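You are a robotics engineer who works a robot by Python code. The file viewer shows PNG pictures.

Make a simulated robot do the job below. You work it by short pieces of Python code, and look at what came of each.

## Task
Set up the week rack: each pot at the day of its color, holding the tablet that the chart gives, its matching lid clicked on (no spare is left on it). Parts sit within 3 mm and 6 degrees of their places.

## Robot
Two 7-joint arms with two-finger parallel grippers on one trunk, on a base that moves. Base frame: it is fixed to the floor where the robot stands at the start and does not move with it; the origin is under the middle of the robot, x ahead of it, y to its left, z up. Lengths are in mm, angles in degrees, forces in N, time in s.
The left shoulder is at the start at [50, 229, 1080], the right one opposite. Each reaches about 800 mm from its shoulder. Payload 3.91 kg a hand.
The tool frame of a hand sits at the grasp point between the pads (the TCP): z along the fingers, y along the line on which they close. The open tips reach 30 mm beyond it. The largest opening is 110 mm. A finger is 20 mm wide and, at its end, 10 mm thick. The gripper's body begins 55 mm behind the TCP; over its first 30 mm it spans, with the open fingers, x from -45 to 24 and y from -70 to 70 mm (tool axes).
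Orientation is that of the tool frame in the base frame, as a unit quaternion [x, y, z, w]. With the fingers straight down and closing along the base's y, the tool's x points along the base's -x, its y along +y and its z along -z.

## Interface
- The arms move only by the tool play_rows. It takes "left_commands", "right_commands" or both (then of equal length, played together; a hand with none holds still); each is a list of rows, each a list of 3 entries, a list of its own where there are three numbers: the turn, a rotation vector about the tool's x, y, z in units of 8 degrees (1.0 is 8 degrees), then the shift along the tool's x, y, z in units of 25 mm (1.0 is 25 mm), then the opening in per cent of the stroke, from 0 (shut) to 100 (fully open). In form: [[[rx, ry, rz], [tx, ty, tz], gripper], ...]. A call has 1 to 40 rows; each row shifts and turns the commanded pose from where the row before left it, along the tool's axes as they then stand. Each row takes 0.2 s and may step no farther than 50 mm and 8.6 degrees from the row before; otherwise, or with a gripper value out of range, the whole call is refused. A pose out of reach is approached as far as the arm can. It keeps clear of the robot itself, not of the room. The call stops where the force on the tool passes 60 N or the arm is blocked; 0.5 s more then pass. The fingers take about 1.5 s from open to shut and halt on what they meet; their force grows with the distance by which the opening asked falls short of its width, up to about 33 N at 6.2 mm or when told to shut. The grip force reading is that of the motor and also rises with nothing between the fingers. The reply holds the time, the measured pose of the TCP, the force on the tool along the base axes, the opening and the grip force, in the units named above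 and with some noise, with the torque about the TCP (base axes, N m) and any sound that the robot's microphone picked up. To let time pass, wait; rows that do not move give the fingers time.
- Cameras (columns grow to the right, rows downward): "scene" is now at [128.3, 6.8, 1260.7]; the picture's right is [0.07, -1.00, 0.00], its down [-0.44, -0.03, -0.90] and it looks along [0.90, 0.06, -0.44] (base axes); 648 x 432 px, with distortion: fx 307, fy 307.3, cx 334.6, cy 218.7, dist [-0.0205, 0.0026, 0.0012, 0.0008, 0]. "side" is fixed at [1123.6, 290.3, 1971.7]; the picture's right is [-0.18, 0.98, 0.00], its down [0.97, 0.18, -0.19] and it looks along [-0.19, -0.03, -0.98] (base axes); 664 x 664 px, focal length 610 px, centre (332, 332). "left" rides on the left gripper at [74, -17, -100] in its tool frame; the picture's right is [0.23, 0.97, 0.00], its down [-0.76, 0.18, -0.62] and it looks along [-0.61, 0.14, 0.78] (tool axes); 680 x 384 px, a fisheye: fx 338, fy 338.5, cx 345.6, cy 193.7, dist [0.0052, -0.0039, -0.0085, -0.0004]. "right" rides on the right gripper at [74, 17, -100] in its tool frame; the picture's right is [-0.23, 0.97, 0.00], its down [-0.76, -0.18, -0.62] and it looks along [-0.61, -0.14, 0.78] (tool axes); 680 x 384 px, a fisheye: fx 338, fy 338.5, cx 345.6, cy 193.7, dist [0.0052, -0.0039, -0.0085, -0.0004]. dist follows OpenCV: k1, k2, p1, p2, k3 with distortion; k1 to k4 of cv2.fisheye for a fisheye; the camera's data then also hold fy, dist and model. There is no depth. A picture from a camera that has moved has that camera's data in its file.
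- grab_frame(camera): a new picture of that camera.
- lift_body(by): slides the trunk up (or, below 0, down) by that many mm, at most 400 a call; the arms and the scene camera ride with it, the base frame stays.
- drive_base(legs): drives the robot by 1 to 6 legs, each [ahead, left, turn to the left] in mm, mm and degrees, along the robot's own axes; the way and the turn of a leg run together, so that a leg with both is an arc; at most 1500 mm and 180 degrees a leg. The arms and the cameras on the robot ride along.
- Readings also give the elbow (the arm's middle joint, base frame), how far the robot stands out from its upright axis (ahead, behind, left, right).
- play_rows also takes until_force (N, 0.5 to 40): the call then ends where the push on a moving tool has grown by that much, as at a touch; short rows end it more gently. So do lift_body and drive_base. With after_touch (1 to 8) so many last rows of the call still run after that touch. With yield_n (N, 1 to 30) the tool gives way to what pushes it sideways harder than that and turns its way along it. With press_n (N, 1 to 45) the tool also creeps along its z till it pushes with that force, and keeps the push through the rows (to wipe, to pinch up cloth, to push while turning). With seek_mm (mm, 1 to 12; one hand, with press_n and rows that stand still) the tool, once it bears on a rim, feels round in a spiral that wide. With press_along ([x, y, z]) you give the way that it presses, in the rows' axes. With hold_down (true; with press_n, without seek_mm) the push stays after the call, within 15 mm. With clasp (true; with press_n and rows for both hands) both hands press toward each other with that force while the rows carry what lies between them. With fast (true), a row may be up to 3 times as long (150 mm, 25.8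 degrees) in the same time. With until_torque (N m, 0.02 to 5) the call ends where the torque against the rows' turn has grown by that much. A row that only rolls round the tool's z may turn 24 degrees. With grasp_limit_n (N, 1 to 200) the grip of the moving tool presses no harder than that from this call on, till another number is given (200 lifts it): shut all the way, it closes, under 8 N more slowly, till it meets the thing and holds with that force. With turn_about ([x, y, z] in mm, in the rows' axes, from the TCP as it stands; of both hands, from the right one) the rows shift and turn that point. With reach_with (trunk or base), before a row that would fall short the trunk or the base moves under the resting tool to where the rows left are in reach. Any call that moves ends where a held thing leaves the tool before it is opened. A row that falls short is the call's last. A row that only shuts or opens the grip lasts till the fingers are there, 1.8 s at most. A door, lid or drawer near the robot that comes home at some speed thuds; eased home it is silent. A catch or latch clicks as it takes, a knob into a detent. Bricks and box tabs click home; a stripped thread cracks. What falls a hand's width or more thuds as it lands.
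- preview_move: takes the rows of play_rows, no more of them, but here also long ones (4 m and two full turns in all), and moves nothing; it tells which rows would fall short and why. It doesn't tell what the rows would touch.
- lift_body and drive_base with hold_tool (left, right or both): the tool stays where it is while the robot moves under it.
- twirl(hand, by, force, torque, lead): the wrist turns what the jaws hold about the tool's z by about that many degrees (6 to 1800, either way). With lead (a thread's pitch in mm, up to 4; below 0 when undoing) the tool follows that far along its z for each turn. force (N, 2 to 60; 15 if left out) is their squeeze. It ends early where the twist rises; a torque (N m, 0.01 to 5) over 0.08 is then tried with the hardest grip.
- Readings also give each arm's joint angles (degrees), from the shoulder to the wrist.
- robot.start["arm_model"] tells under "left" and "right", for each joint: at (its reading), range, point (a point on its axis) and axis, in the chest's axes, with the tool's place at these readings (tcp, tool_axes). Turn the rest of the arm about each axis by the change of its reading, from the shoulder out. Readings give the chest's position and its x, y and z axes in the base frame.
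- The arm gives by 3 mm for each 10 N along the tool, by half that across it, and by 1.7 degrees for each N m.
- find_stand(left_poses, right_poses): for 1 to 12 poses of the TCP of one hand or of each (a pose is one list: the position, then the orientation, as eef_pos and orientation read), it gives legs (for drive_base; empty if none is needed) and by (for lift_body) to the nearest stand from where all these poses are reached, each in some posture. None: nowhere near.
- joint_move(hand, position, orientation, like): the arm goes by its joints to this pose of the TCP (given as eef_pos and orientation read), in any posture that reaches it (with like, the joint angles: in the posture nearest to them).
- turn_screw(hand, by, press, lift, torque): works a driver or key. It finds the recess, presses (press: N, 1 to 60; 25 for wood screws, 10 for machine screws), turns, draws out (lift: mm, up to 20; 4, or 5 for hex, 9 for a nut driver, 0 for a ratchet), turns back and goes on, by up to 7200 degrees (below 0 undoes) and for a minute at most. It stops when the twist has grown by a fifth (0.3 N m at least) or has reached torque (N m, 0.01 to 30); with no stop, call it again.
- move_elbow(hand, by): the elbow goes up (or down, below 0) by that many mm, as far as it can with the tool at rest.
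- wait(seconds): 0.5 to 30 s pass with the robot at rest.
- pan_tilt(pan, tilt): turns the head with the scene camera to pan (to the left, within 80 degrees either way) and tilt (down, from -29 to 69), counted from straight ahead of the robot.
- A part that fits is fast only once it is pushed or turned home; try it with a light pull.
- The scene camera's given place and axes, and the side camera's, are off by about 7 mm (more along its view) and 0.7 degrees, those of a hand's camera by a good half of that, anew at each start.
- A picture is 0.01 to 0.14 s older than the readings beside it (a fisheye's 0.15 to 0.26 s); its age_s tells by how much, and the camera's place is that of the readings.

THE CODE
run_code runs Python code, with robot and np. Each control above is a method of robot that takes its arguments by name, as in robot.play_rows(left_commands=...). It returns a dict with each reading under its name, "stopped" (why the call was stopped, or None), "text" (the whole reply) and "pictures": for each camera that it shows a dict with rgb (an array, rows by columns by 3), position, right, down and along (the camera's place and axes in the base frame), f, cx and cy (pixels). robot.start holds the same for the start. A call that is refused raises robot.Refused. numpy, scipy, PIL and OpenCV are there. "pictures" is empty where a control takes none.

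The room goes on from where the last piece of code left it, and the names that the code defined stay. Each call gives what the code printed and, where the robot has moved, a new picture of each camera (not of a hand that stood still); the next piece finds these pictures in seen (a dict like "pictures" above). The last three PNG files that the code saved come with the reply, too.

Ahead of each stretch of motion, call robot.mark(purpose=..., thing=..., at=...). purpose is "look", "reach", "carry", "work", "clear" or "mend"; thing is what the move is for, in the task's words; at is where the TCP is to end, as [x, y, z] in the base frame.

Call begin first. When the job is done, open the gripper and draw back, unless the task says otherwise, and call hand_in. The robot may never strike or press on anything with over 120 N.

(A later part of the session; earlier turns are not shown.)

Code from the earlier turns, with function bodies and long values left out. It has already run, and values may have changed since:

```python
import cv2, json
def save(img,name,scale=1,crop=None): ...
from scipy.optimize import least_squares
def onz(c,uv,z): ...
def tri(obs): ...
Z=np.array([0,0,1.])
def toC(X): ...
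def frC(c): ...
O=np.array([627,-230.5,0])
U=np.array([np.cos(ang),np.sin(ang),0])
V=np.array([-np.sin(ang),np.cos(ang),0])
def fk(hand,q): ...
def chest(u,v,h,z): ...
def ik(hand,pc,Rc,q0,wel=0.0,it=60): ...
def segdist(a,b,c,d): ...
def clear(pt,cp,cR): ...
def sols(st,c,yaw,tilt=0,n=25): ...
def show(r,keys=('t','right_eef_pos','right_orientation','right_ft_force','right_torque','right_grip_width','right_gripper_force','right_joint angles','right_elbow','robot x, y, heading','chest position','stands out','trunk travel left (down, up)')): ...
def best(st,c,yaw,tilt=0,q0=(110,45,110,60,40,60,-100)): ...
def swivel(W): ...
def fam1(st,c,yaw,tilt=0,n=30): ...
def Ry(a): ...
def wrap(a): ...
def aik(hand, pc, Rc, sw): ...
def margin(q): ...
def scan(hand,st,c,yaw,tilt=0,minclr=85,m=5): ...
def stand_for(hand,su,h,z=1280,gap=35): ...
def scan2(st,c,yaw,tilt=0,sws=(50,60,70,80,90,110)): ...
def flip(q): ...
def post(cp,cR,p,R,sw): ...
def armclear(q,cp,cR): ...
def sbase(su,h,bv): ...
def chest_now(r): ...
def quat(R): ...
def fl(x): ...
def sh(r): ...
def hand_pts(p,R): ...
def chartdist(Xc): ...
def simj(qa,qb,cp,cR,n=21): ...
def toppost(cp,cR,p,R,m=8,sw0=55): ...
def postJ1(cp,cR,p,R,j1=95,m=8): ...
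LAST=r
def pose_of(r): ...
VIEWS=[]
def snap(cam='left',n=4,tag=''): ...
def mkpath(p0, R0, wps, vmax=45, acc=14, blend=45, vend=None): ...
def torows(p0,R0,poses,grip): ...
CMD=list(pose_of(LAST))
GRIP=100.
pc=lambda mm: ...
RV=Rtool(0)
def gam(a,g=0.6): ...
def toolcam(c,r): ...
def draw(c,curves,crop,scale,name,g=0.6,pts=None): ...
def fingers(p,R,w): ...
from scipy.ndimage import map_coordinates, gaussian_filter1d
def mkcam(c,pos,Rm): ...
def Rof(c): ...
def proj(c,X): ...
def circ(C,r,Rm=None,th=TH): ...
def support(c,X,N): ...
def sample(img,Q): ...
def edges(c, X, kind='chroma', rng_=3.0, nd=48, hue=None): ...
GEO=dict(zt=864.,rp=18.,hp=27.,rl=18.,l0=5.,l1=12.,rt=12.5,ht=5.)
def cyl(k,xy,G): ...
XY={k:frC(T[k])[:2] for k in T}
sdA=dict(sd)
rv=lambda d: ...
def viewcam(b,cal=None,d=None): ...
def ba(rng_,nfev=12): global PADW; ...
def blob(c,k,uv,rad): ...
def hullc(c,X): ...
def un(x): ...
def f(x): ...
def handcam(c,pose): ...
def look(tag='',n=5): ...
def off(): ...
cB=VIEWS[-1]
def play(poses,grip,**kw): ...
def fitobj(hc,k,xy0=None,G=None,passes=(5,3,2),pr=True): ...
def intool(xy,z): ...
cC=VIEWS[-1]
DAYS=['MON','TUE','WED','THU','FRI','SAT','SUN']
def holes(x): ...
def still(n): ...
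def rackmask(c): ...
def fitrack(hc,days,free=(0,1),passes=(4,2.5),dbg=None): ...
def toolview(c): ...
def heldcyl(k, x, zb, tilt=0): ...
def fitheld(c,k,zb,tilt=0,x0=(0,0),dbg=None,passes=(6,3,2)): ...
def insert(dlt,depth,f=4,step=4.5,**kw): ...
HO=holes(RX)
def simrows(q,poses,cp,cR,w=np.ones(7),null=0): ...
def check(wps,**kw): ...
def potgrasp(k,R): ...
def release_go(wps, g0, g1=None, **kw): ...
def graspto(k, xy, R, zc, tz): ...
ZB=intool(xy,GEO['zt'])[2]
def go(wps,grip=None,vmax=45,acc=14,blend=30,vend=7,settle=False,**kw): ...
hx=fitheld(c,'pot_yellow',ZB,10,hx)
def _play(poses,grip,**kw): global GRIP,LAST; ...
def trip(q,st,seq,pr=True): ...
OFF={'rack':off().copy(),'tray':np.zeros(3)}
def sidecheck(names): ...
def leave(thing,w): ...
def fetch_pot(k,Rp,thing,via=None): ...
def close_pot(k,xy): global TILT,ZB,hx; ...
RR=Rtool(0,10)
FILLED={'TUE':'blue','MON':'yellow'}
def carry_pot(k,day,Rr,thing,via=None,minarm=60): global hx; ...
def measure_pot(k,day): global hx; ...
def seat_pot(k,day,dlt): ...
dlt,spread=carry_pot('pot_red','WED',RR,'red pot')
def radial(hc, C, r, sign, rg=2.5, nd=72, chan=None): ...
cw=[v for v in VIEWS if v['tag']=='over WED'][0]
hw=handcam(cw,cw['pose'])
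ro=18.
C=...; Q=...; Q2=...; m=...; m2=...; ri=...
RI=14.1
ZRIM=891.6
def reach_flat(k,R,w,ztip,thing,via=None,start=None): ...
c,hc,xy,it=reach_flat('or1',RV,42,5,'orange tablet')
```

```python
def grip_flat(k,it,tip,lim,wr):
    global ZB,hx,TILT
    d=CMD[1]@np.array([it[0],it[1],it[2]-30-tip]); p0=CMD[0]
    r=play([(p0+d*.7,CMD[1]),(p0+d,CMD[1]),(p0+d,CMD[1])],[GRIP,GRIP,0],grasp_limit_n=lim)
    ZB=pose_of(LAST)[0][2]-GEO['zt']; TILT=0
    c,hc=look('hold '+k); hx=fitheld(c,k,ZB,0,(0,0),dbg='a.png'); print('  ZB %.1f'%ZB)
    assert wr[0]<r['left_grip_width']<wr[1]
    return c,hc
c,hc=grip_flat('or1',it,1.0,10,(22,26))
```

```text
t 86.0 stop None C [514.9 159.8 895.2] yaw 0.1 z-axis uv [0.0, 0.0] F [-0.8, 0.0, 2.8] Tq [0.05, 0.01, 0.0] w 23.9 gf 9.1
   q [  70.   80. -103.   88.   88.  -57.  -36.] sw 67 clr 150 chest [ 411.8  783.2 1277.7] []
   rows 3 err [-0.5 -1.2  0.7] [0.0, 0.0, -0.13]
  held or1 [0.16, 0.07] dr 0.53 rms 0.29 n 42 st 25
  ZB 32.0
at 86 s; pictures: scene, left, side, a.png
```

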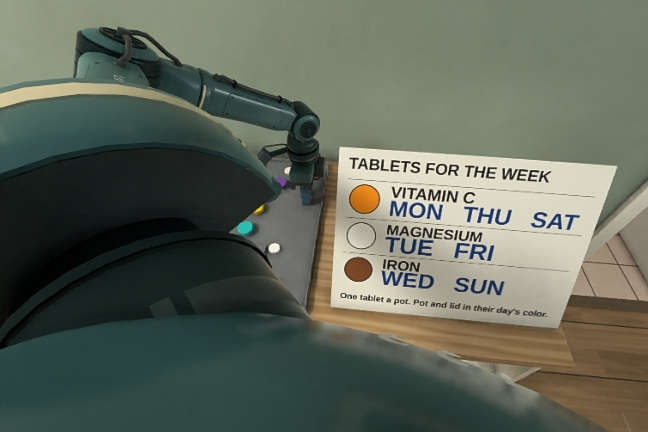

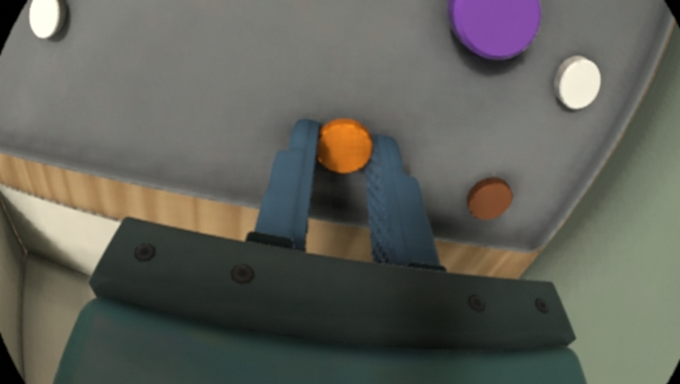

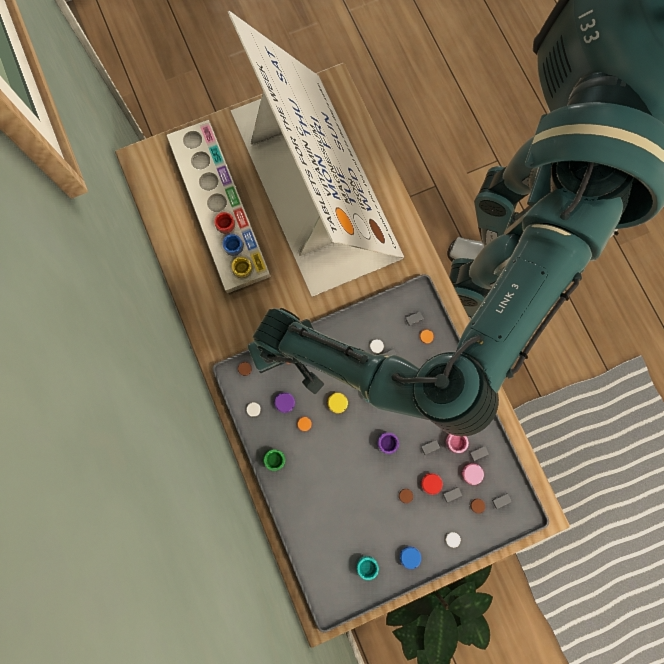

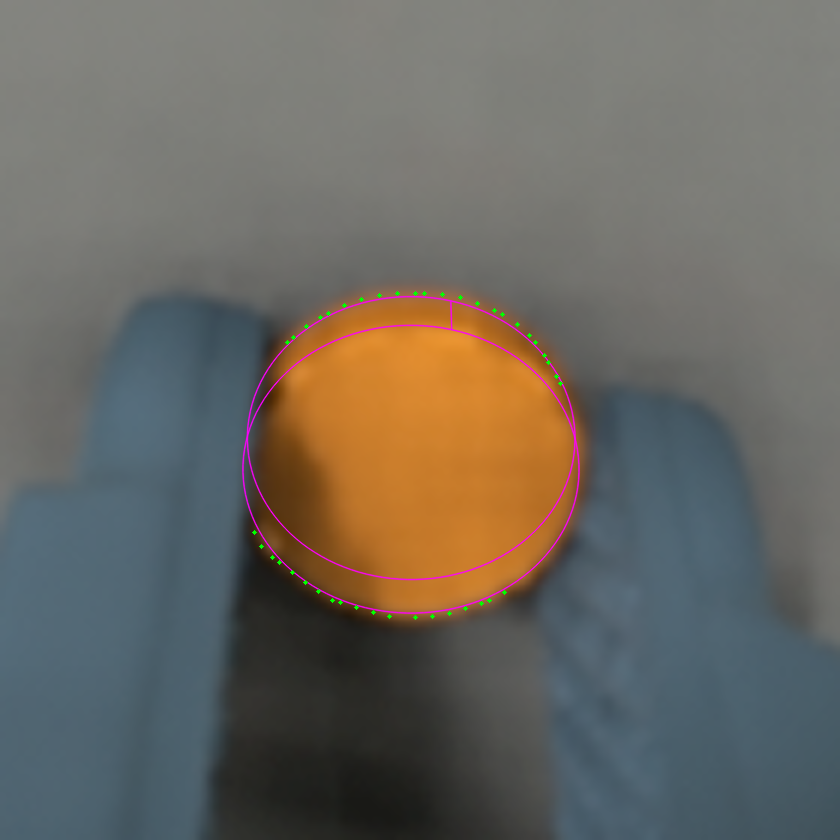

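```python
FT=32.0
def occl(c,k,w,extra=2):
    tv=toolview(c); M=np.zeros(c['rgb'].shape[:2],np.uint8)
    hull=lambda X: cv2.fillConvexPoly(M,cv2.convexHull(np.round(proj(tv,X)).astype(np.int32)),1)
    if k: hull(heldcyl(k,hx,ZB))
    for s in(-1,1):
        hull(np.array([[x,s*(w/2+y),z] for x in(-10,10) for y in(0,10.5) for z in(30.5,10,-10)]))
        hull(np.array([[x,s*(w/2+y),z] for x in(-10,10) for y in(0,16) for z in(12,-10,-40)]))
    M[250:]=1
    return cv2.dilate(M,cv2.getStructuringElement(cv2.MORPH_ELLIPSE,(2*extra+1,2*extra+1)))>0
POT={d:HO[d][:2].copy() for d in DAYS}
def fitpot(c,hc,day,k,dbg='b.png',freez=False):
    M=occl(c,k,c['w'],3); C=np.r_[POT[day],ZRIM]; vis=lambda Q:~M[Q[:,1].round().astype(int).clip(0,383),Q[:,0].round().astype(int).clip(0,679)]
    th=np.linspace(0,2*np.pi,72,endpoint=False); q=proj(hc,circ(C,16,th=th)); q=q[vis(q)]; col=np.median(sample(hc['rgb'],q),0)
    bg=np.array([1,.97,.86]); bg/=np.linalg.norm(bg); ch=col-bg*(col@bg); ch/=np.linalg.norm(ch)
    for rg in(6,3,2):
        _,N,Q,st=radial(hc,C,RI,1,rg); m=vis(Q)&(st>2)&((N[:,1]<-.45)|(N[:,1]>.3)); m&=st>.25*np.percentile(st[m],80)
        X=lambda x:np.r_[circ(x,17.95),circ([x[0],x[1],x[2]-13],17.95)]
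        _,N2,Q2,st2=radial(hc,C,17.95,-1,rg,chan=ch); m2=vis(Q2)&(N2[:,1]>-.05)&(st2>3)
        _,N3,Q3,st3=radial(hc,C-[0,0,13.3],17.95,-1,rg,chan=ch); m3=vis(Q3)&(N3[:,1]<-.2)&(st3>3)
        def f(x,parts=False):
            x=np.r_[x[:2],x[2] if freez else ZRIM]
            r=[support(hc,circ(x,RI),N[m])[1]-(N*Q).sum(1)[m],(support(hc,circ(x,17.95),N2[m2])[1]-(N2*Q2).sum(1)[m2])*.8,(support(hc,circ(x-[0,0,13.3],17.95),N3[m3])[1]-(N3*Q3).sum(1)[m3])*.15]
            return r if parts else np.concatenate(r)
        s=least_squares(f,C,loss='soft_l1',f_scale=.3); C=np.r_[s.x[:2],s.x[2] if freez else ZRIM]
    print('  pot',day,np.round(toC(C),2).tolist(),'vs hole',toC(C)[:2]-toC(HO[day])[:2],[(len(a),round(float(a.mean()),2),round(float(a.std()),2)) for a in f(s.x,True) if len(a)])
    if dbg:
        p,R=c['pose']; cur=[circ(C,RI),circ(C,17.95)]+([p+heldcyl(k,hx,ZB)@R.T] if k else [])
        draw(hc,cur,(275,60,415,205),7,dbg,g=.75,pts=np.r_[Q[m],Q2[m2],Q3[m3]])
    return C
def carry_flat(k,day,gap,thing,via=None,minarm=58):
    cur=toC(CMD[0]); h=toC(np.r_[POT[day],ZRIM+gap]-RV@[hx[0],hx[1],ZB]-OFF['rack'])
    wps=([([cur[0],cur[1],955],CMD[1])] if via is None else via)+[([455,149,968],RV),([h[0],h[1],966],RV),(h,RV)]
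    kk=check(wps+[(h-[0,0,gap+(5 if k[:3]=='lid' else 0)],RV)],blend=28,vend=7); assert kk['wall']>12 and kk['chart']>20 and kk['err']<1.5 and kk['arm']>minarm
    robot.mark(purpose='carry',thing=thing,at=fl(frC(h-[0,0,gap])))
    r=go(wps,settle=True,blend=28); assert not r['stopped'] and r['left_grip_width']>22
    return measure_flat(k,day)
def measure_flat(k,day):
    global hx
    OFF['rack']=off().copy(); c,hc=look('%s over %s'%(k,day)); old=hx.copy(); hx=fitheld(c,k,ZB,0,hx,dbg='a.png',passes=(3,2)); print('  slip',hx-old)
    C=fitpot(c,hc,day,k); p,R=pose_of(LAST); d=C-(p+R@[hx[0],hx[1],ZB]); print('  pot-part',np.round(toC(d+O),2).tolist())
    return c,hc,C,d
c,hc,C,d=carry_flat('or1','MON',8,'orange tablet')
fitpot(c,hc,'MON','or1',None,True)
```

```text
plan rows 11 end q [ 75.  54. -98.  73.  87. -69. -25.] margin 42(j6) arm clr min 82 end 82 hand-chart 39 wall 69 err 0.1
t 88.5 stop None C [327.4 145.2 933.5] yaw 0.1 z-axis uv [0.0, 0.0] F [0.0, -0.2, 0.9] Tq [-0.02, 0.01, -0.03] w 23.9 gf 8.6
   q [  78.   54. -100.   74.   89.  -69.  -25.] sw 78 clr 88 chest [ 411.8  782.9 1277.5] []
   rows 12 err [ 0.9 -1.9  0.3] [0.0, 0.0, -0.13]
  held or1 [0.25, 0.07] dr 0.65 rms 0.44 n 42 st 19
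  slip [0.1 0. ]
  pot MON [328.39, 146.78, 891.6] vs hole [0.8 1.1] [(24, 0.03, 0.22), (1, -0.09, 0.0), (27, -0.16, 0.1)]
  pot-part [0.79, 1.68, -9.95]
  pot MON [329.44, 147.03, 894.2] vs hole [1.8 1.3] [(24, 0.04, 0.23), (27, -0.14, 0.08)]
at 89 s; pictures: scene, left, side, a.png, b.png
```

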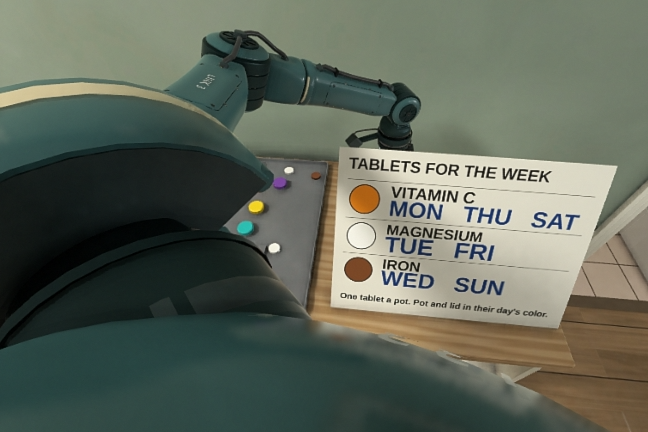

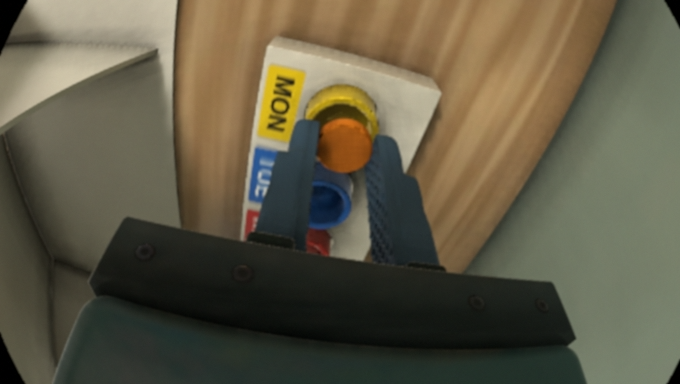

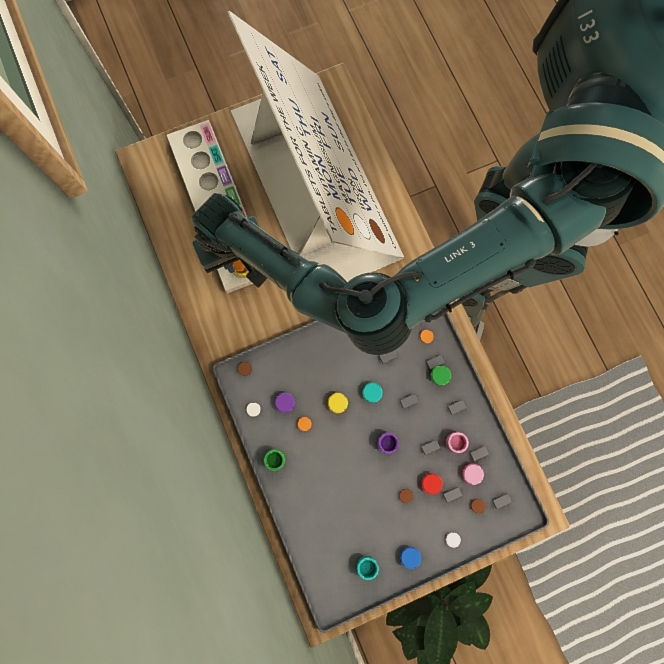

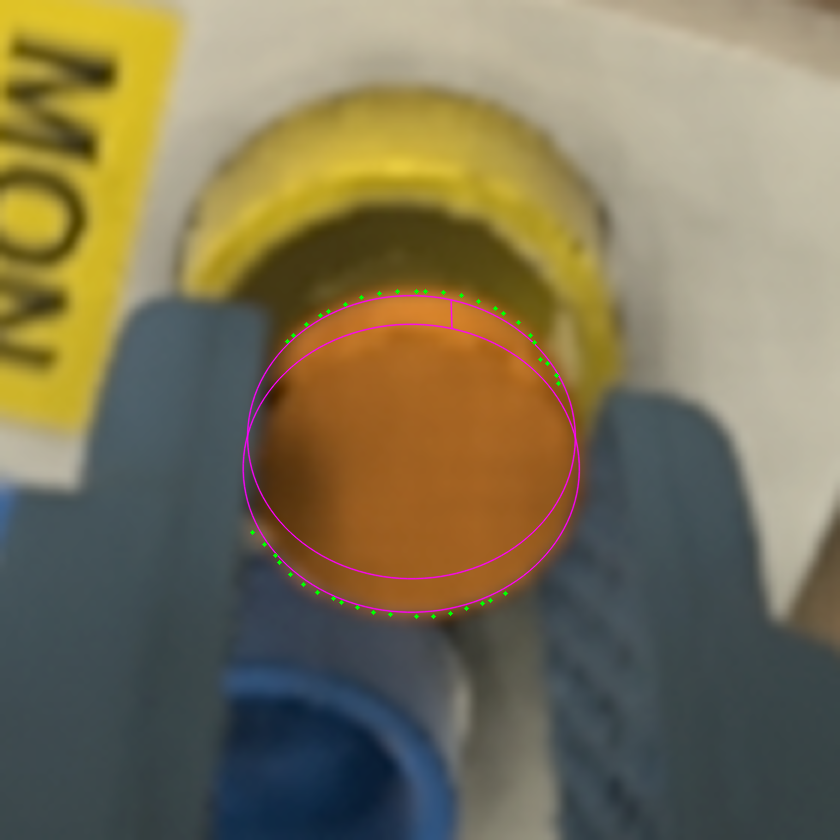

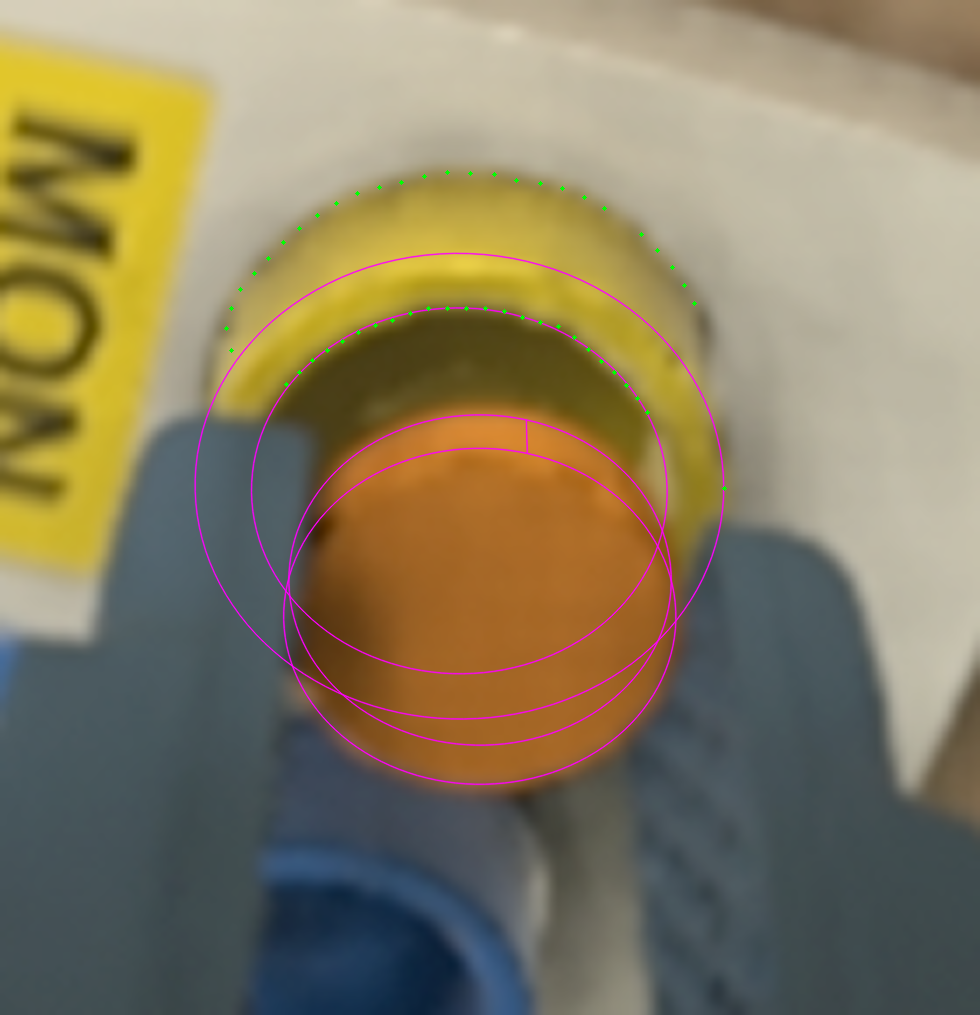

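```python
def lower_flat(k,day,C,d,gap=0.5):
    global hx
    p0=CMD[0]; dz=min(0,d[2]+gap); lat=np.r_[d[:2],0]
    r=play([(p0+lat+[0,0,dz*.45],CMD[1]),(p0+lat+[0,0,dz*.85],CMD[1])]+[(p0+lat+[0,0,dz],CMD[1])]*3,GRIP)
    p,R=pose_of(LAST); e=C-(p+R@[hx[0],hx[1],ZB]); print('  by reading',np.round(toC(e+O),2).tolist())
    c,hc=look('%s at %s'%(k,day)); return c,hc,e
POT['MON']=C[:2]
c,hc,e=lower_flat('or1','MON',C,d)
C2=fitpot(c,hc,'MON','or1'); p,R=pose_of(LAST); print(toC(C2-(p+R@[hx[0],hx[1],ZB])+O))
```

```text
t 89.6 stop None C [328.7 148.4 925.6] yaw 0.1 z-axis uv [-0.03, -0.11] F [0.9, 0.0, 5.0] Tq [0.05, -0.03, -0.01] w 23.9 gf 8.3
   q [  77.   54. -100.   74.   88.  -68.  -24.] sw 77 clr 83 chest [ 412.   783.4 1277.6] []
   rows 5 err [ 1.5 -0.4  1.8] [-0.11, -0.03, -0.13]
   >> ['left_mean force: [0.43, 0.66, 4.42]']
  by reading [-0.49, -1.48, -2.05]
  pot MON [328.69, 147.23, 891.6] vs hole [1.1 1.5] [(19, -0.02, 0.28), (2, -0.63, 0.07), (25, -0.17, 0.05)]
[-0.2 -1.  -2. ]
at 90 s; pictures: scene, left, side, b.png
```

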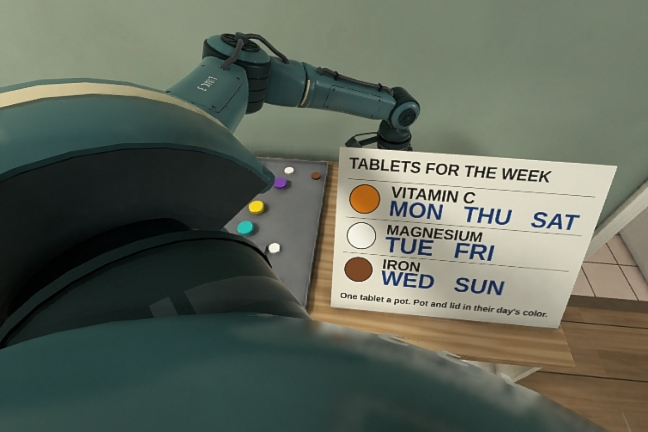

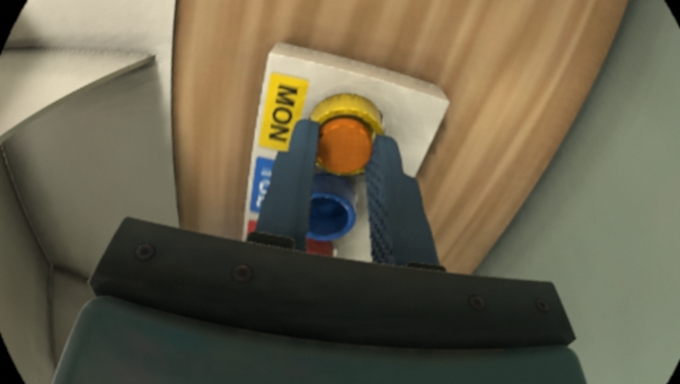

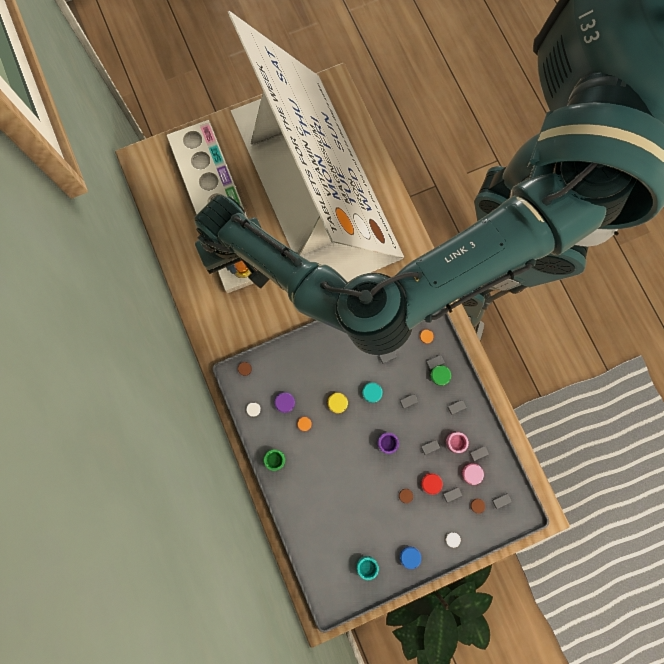

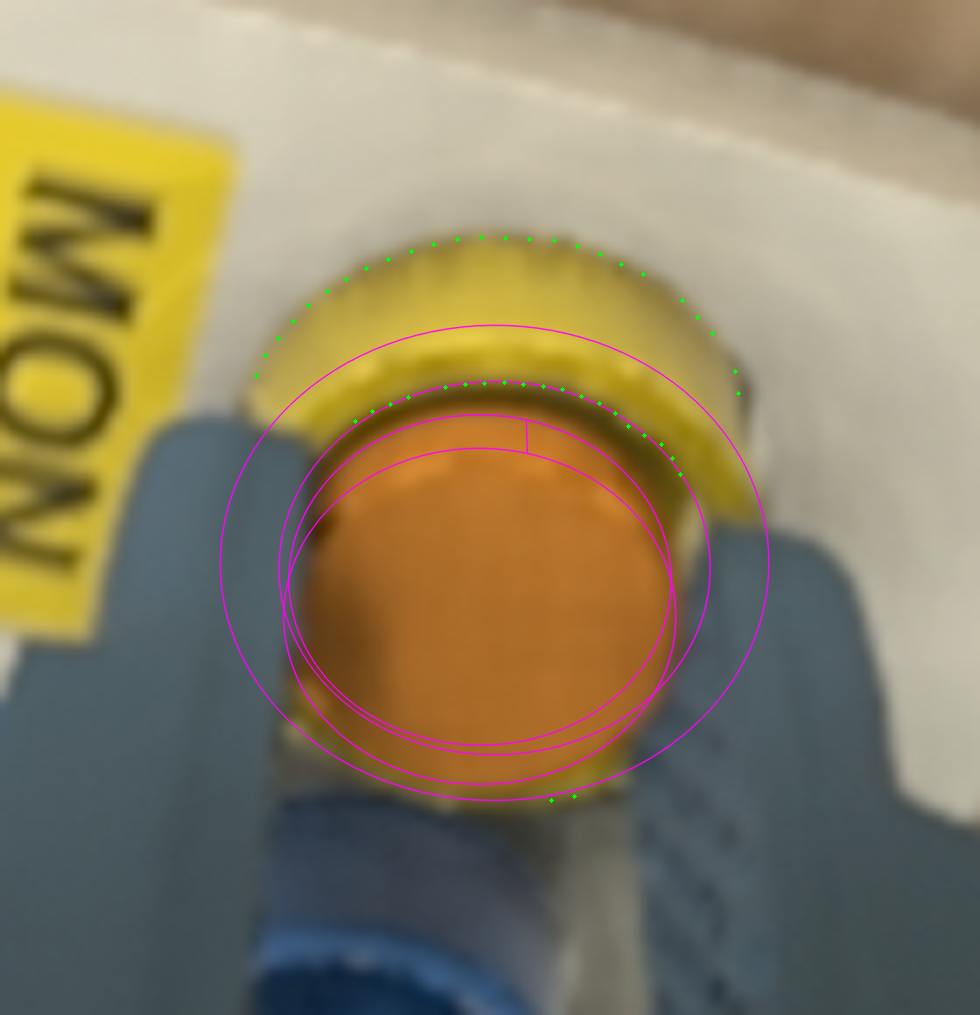

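```python
def nudge(du,dv,dz):
    t=CMD[0]+du*U+dv*V+dz*Z; return play([(t,CMD[1])]*3,GRIP)
robot.mark(purpose='carry',thing='orange tablet',at=fl(CMD[0]+[0,0,1.8]))
r=nudge(0,-0.7,1.8)
c,hc=look('or1 at MON b'); ZRIM=892.6; C2=fitpot(c,hc,'MON','or1'); p,R=pose_of(LAST); e=toC(C2-(p+R@[hx[0],hx[1],ZB])+O); print(e)
```

```text
t 90.3 stop None C [328.4 148.4 925.7] yaw 0.2 z-axis uv [0.11, -0.03] F [1.2, 1.4, 3.0] Tq [0.07, -0.07, -0.01] w 23.9 gf 8.9
   q [  77.   54. -100.   74.   88.  -68.  -24.] sw 77 clr 84 chest [ 412.   783.2 1277.5] []
   rows 3 err [1.2 0.4 0.1] [-0.03, 0.11, -0.24]
   >> ['left_mean force: [1.46, 1.17, 3.07]']
  pot MON [328.92, 147.47, 892.6] vs hole [1.3 1.8] [(19, -0.01, 0.25), (3, -0.25, 0.15), (23, -0.17, 0.07)]
[ 0.2 -0.9 -1.1]
at 90 s; pictures: scene, side, b.png
```

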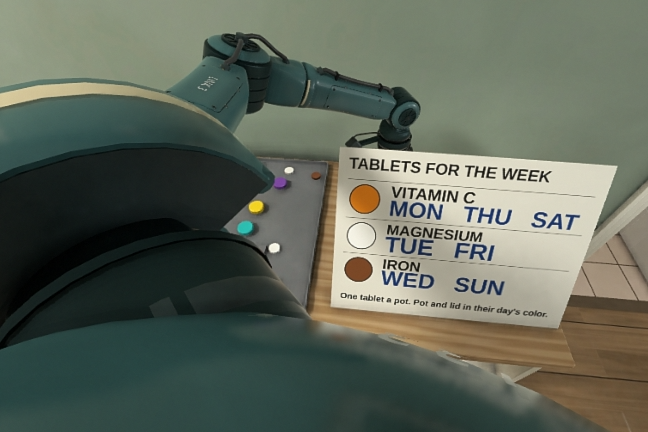

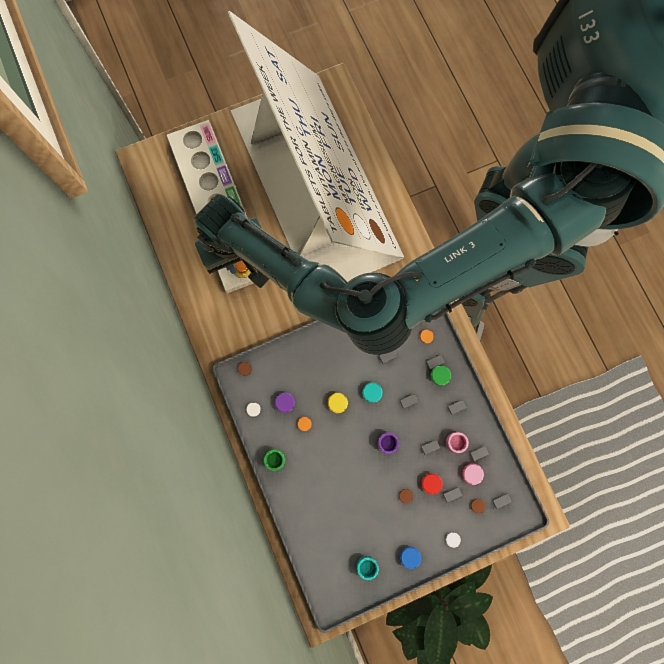

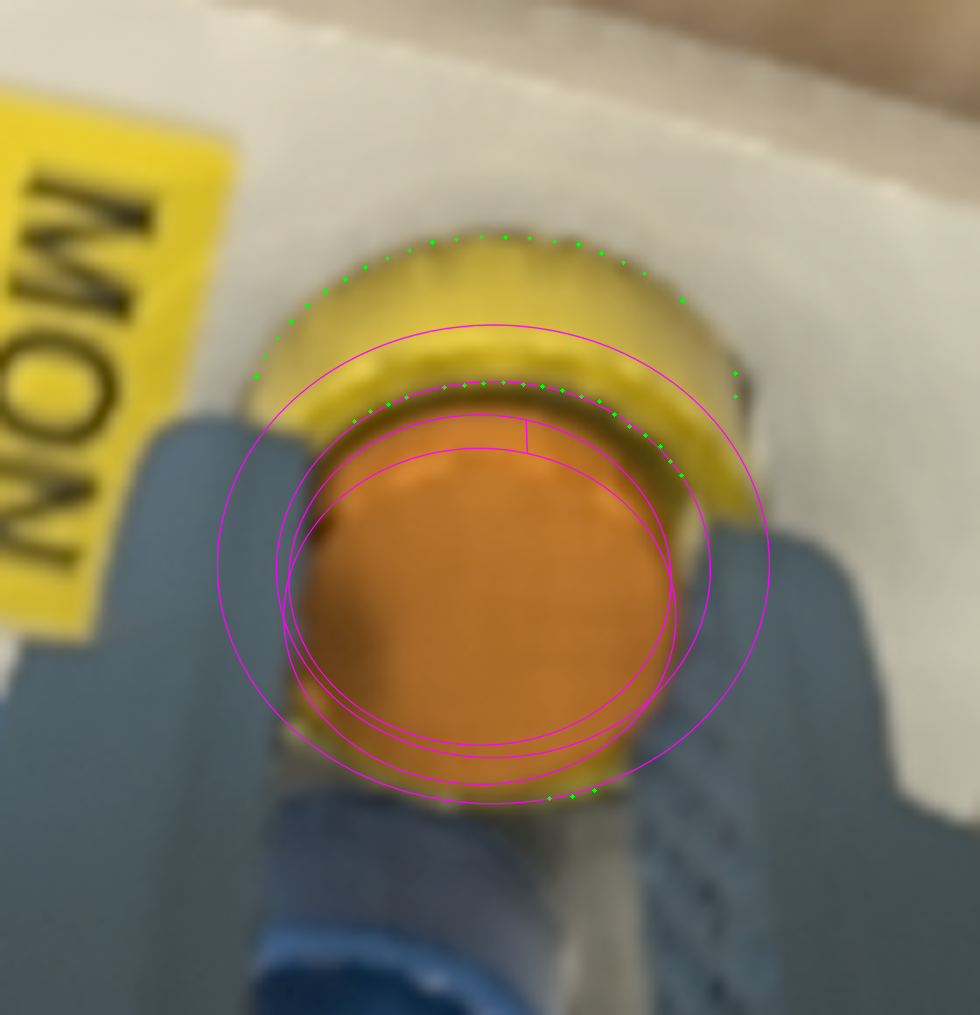

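```python
r=leave('orange tablet',40)
c,hc=look('or1 dropped'); draw(hc,[],(275,60,415,205),7,'a.png',g=.7)
```

```text
t 90.9 stop None C [327.3 147.6 925.2] yaw 0.1 z-axis uv [0.08, -0.14] F [-0.5, -1.4, 1.6] Tq [0.01, -0.05, -0.01] w 39.9 gf 0.0
   q [  77.   54. -100.   74.   88.  -68.  -24.] sw 77 clr 84 chest [ 411.8  783.1 1277.5] []
   rows 1 err [ 0.1 -0.4 -0.4] [-0.14, 0.08, -0.13]
   >> ['left_mean force: [0.54, 0.05, 2.43]']
at 91 s; pictures: scene, left, side, a.png
```

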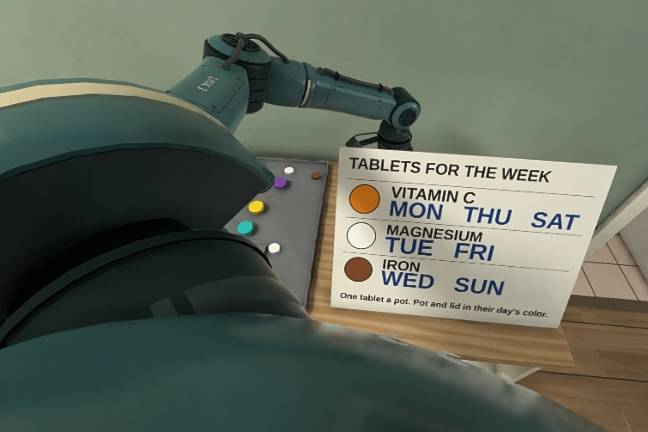

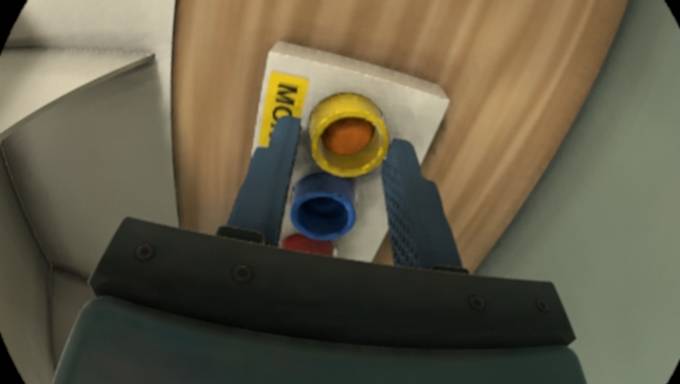

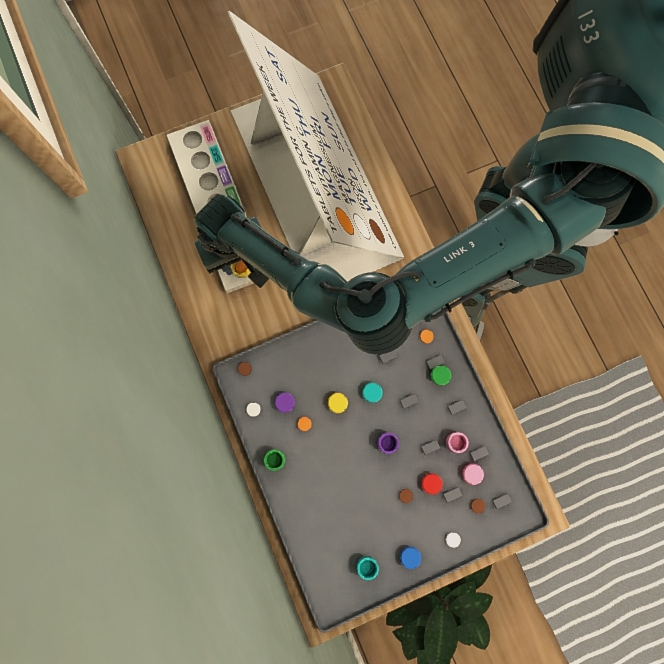

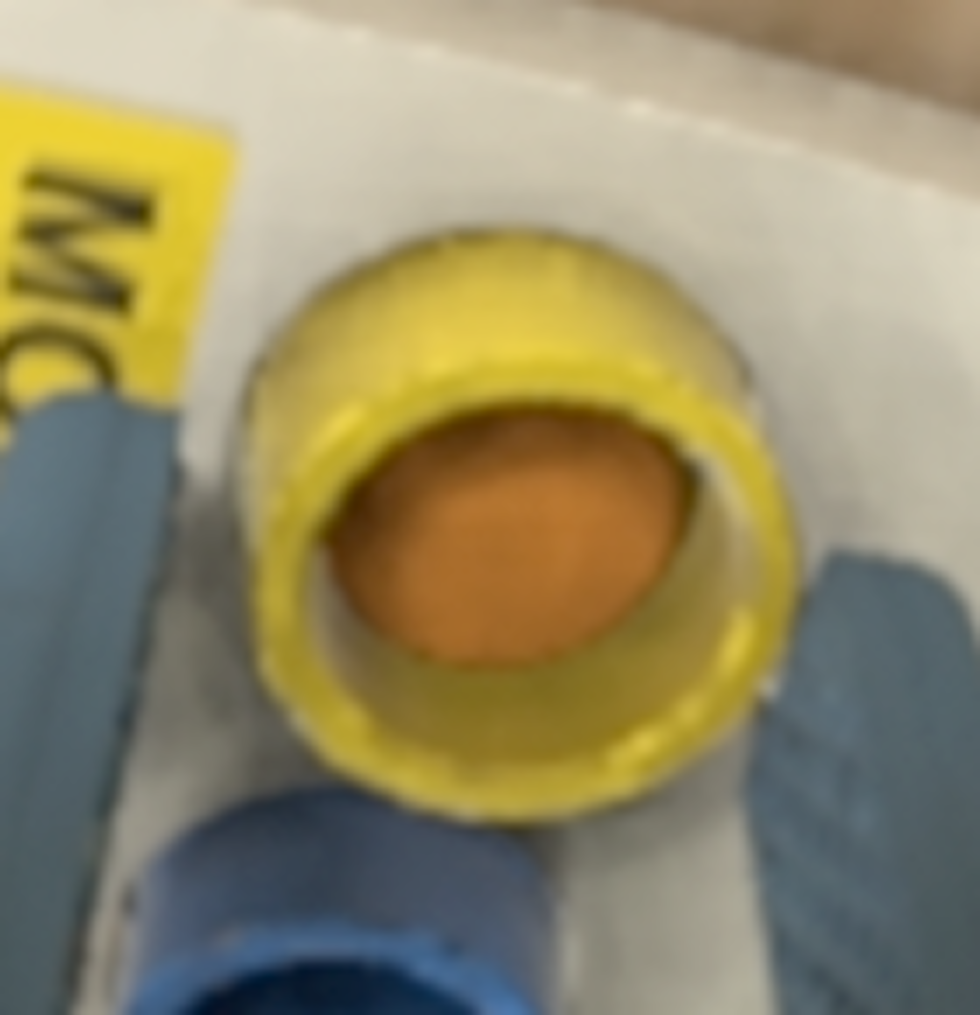

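```python
cur=toC(CMD[0])
r=go([([cur[0],cur[1],950],RV)],pc(44),vmax=20,acc=6,vend=6,settle=True)
c,hc=look('above MON'); C=fitpot(c,hc,'MON',None); C=fitpot(c,hc,'MON',None,freez=True)
draw(hc,[circ(C,RI),circ(C,17.95),circ(HO['MON'],18.8)]+[circ([*HO[d][:2],892],17.95) for d in('TUE','WED')],(275,40,415,225),6,'a.png',g=.75)
fitpot(c,hc,'TUE',None,None,freez=True)
```

```text
t 92.2 stop None C [327.7 144.9 949.4] yaw 0.1 z-axis uv [0.08, -0.14] F [0.9, -0.3, 0.6] Tq [0.01, 0.01, 0.02] w 43.8 gf 0.2
   q [  81.   55. -102.   76.   90.  -70.  -24.] sw 77 clr 96 chest [ 411.2  783.1 1277.6] []
   rows 6 err [ 0.5 -3.1 -0.6] [-0.14, 0.08, -0.13]
  pot MON [328.19, 144.44, 892.6] vs hole [ 0.6 -1.3] [(55, 0.14, 0.44), (38, 0.06, 0.33), (24, -0.19, 0.09)]
  pot MON [327.73, 144.28, 891.63] vs hole [ 0.1 -1.4] [(53, 0.06, 0.25), (38, -0.09, 0.29), (20, -0.21, 0.09)]
  pot TUE [279.99, 145.7, 891.45] vs hole [-0.6 -1.8] [(58, -0.06, 0.48), (39, -0.06, 0.32), (7, -0.03, 0.09)]
at 92 s; pictures: scene, left, side, b.png, a.png
```

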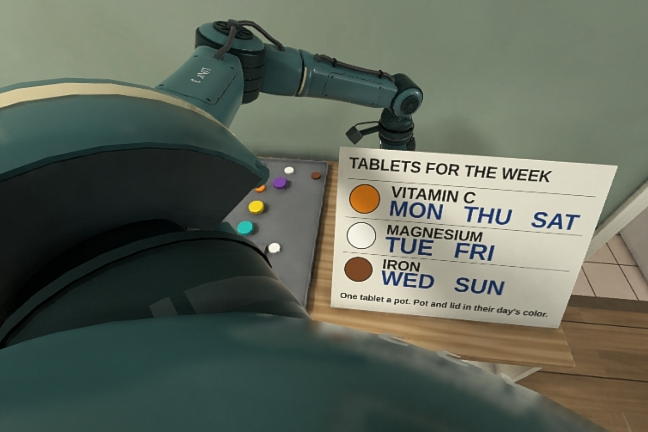

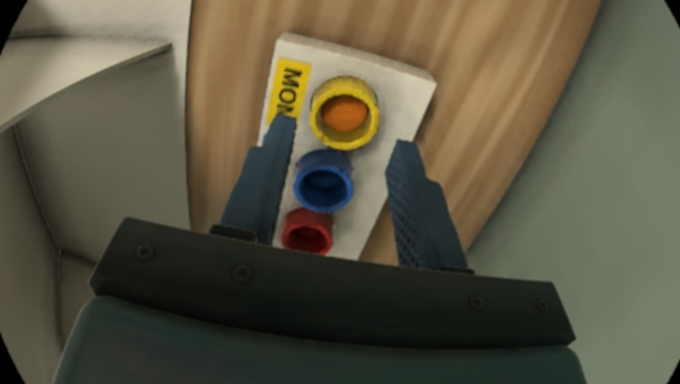

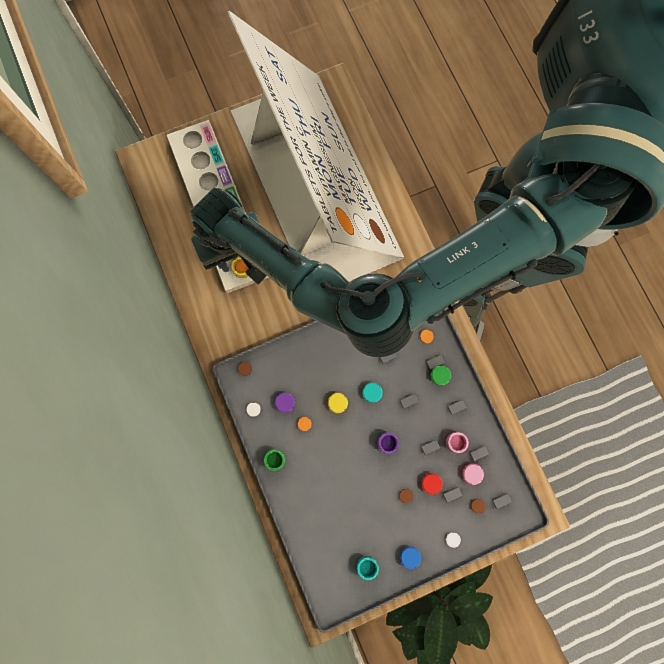

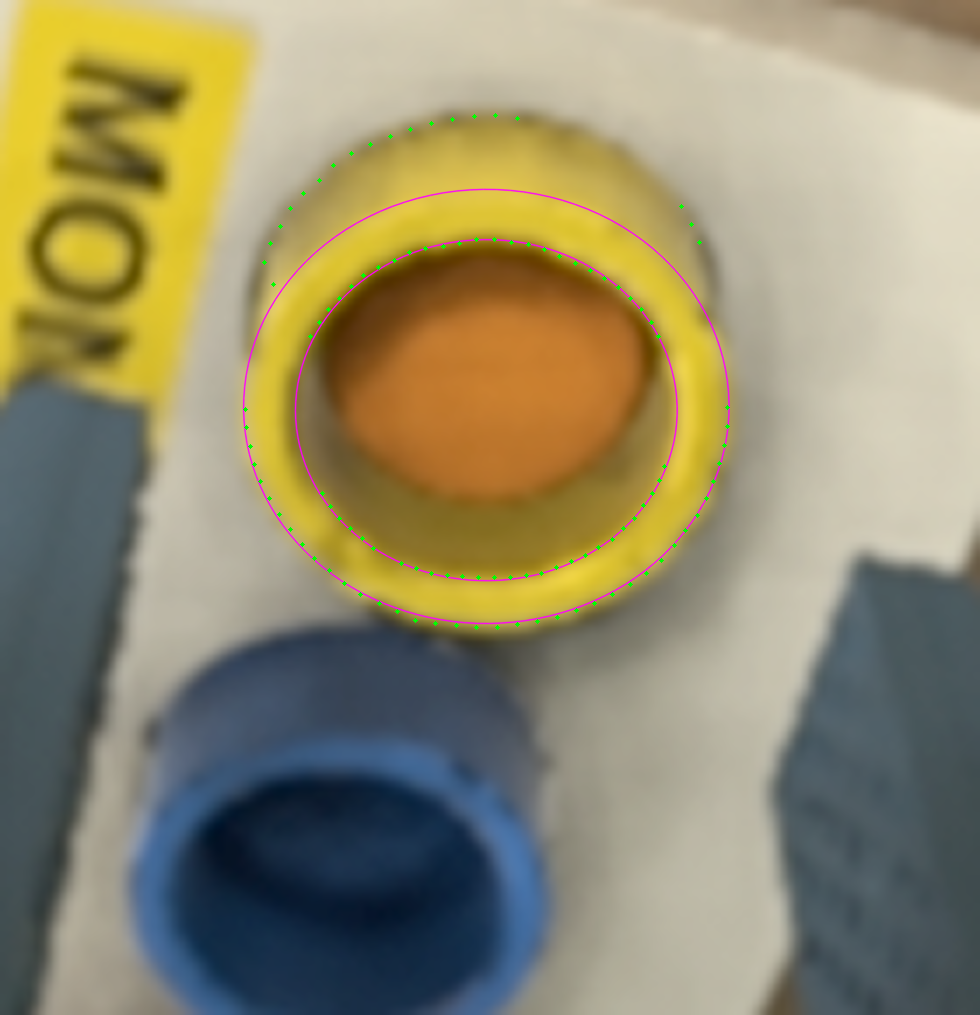

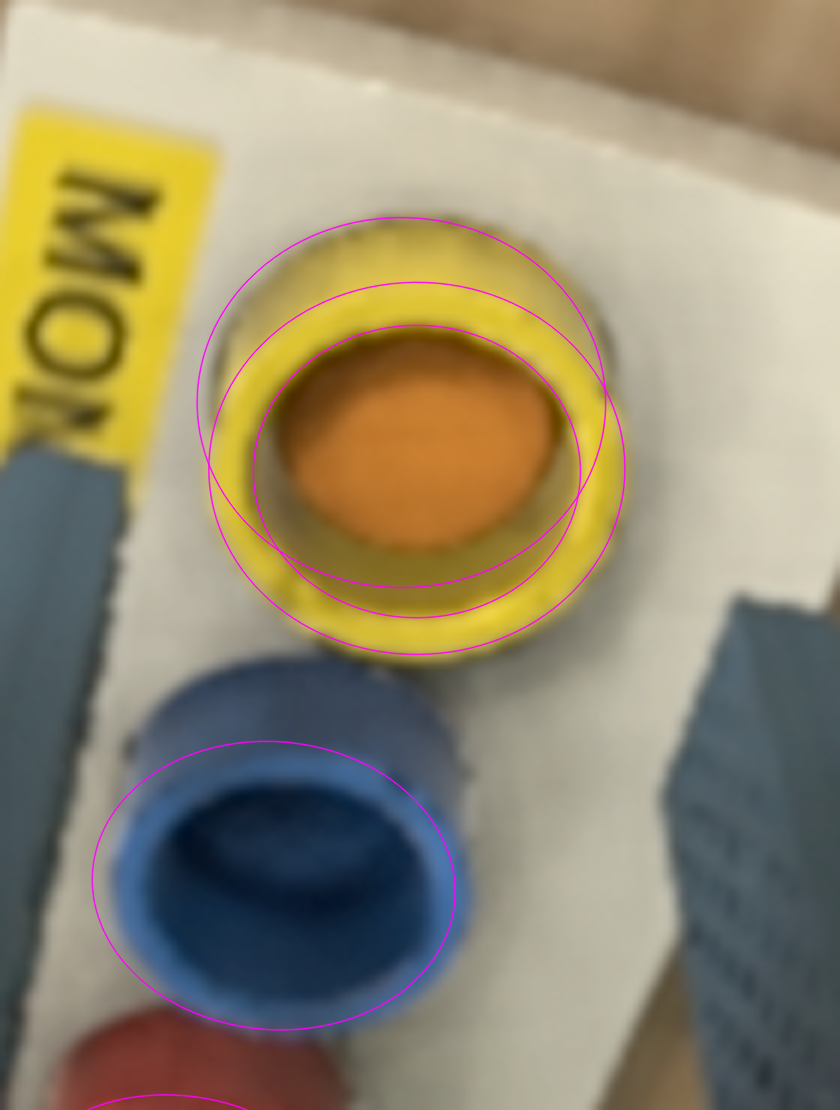

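```python
ZRIM=891.6; POT['MON']=HO['MON'][:2]+[0,0]; POT['TUE']=frC([280.0,147.5,0])[:2]
ZT_TOUCH=895.5; ZR_TOUCH=925.7
sidecheck(['wh3','br3','br2'])
c,hc,xy,it=reach_flat('wh3',RV,42,7,'white tablet',start=[([455,150,962],RV)])
def sidecam():
    c=snap('side',5,'side'); VIEWS.pop(); return viewcam(dict(c=c,cam='side',d=np.zeros(6)))
def rackshift(cam,ref=None):
    # shift of the rack's picture against the start, in mm
    ref=sdA['rgb']; x0,y0,x1,y1=160,112,278,300; M=np.zeros(ref.shape[:2],np.uint8)
    cv2.fillConvexPoly(M,np.round(proj(cam,frC([[5,100,878],[368,88,878],[372,198,878],[8,212,878]]))).astype(np.int32),1)
    for d in DAYS: cv2.circle(M,tuple(int(v) for v in np.round(proj(cam,HO[d]))),14,0,-1)
    g=lambda a:cv2.GaussianBlur(cv2.cvtColor(a,cv2.COLOR_RGB2GRAY),(0,0),.7).astype(np.float32)[y0:y1,x0:x1]
    cc,W=cv2.findTransformECC(g(ref),g(cam['rgb']),np.eye(2,3,dtype=np.float32),cv2.MOTION_TRANSLATION,(3,80,1e-6),M[y0:y1,x0:x1],1)
    a=proj(cam,HO['THU']); print('  rack shift',np.round(toC(onz(cam,a+W[:,2],878))-toC(HO['THU']),2).tolist(),'cc %.3f'%cc)
cam=sidecam(); rackshift(cam); save(cam['rgb'],'b.png',6,(165,110,285,300))
```

```text
side {'wh3': [-0.1, 0.4], 'br3': [-0.1, -0.2], 'br2': [-0.1, -0.1]}
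  plan rows 19 end q [  92.  127. -128.   70.  102.  -55. -106.] margin 17(j2) arm clr min 98 end 358 hand-chart 35 wall 70 err 0.1
t 96.5 stop None C [928.1 293.9 900.5] yaw 0.0 z-axis uv [-0.11, 0.03] F [-0.3, 0.8, -0.2] Tq [0.02, -0.02, -0.02] w 42.8 gf 0.3
   q [  92.  127. -130.   70.  104.  -54. -106.] sw 58 clr 359 chest [ 411.9  782.1 1280.5] []
   rows 21 err [-0.9 -1.2 -0. ] [0.03, -0.11, -0.02]
  fit wh3 [927.  294.9] moved [-2.4 -0.3] n 41 rms 0.55 dr -0.83 st 46
  in tool [-1.1 -1.  37.3]
  rack shift [-0.39, -0.05, 0.0] cc 0.986
at 97 s; pictures: scene, left, side, a.png, b.png
```

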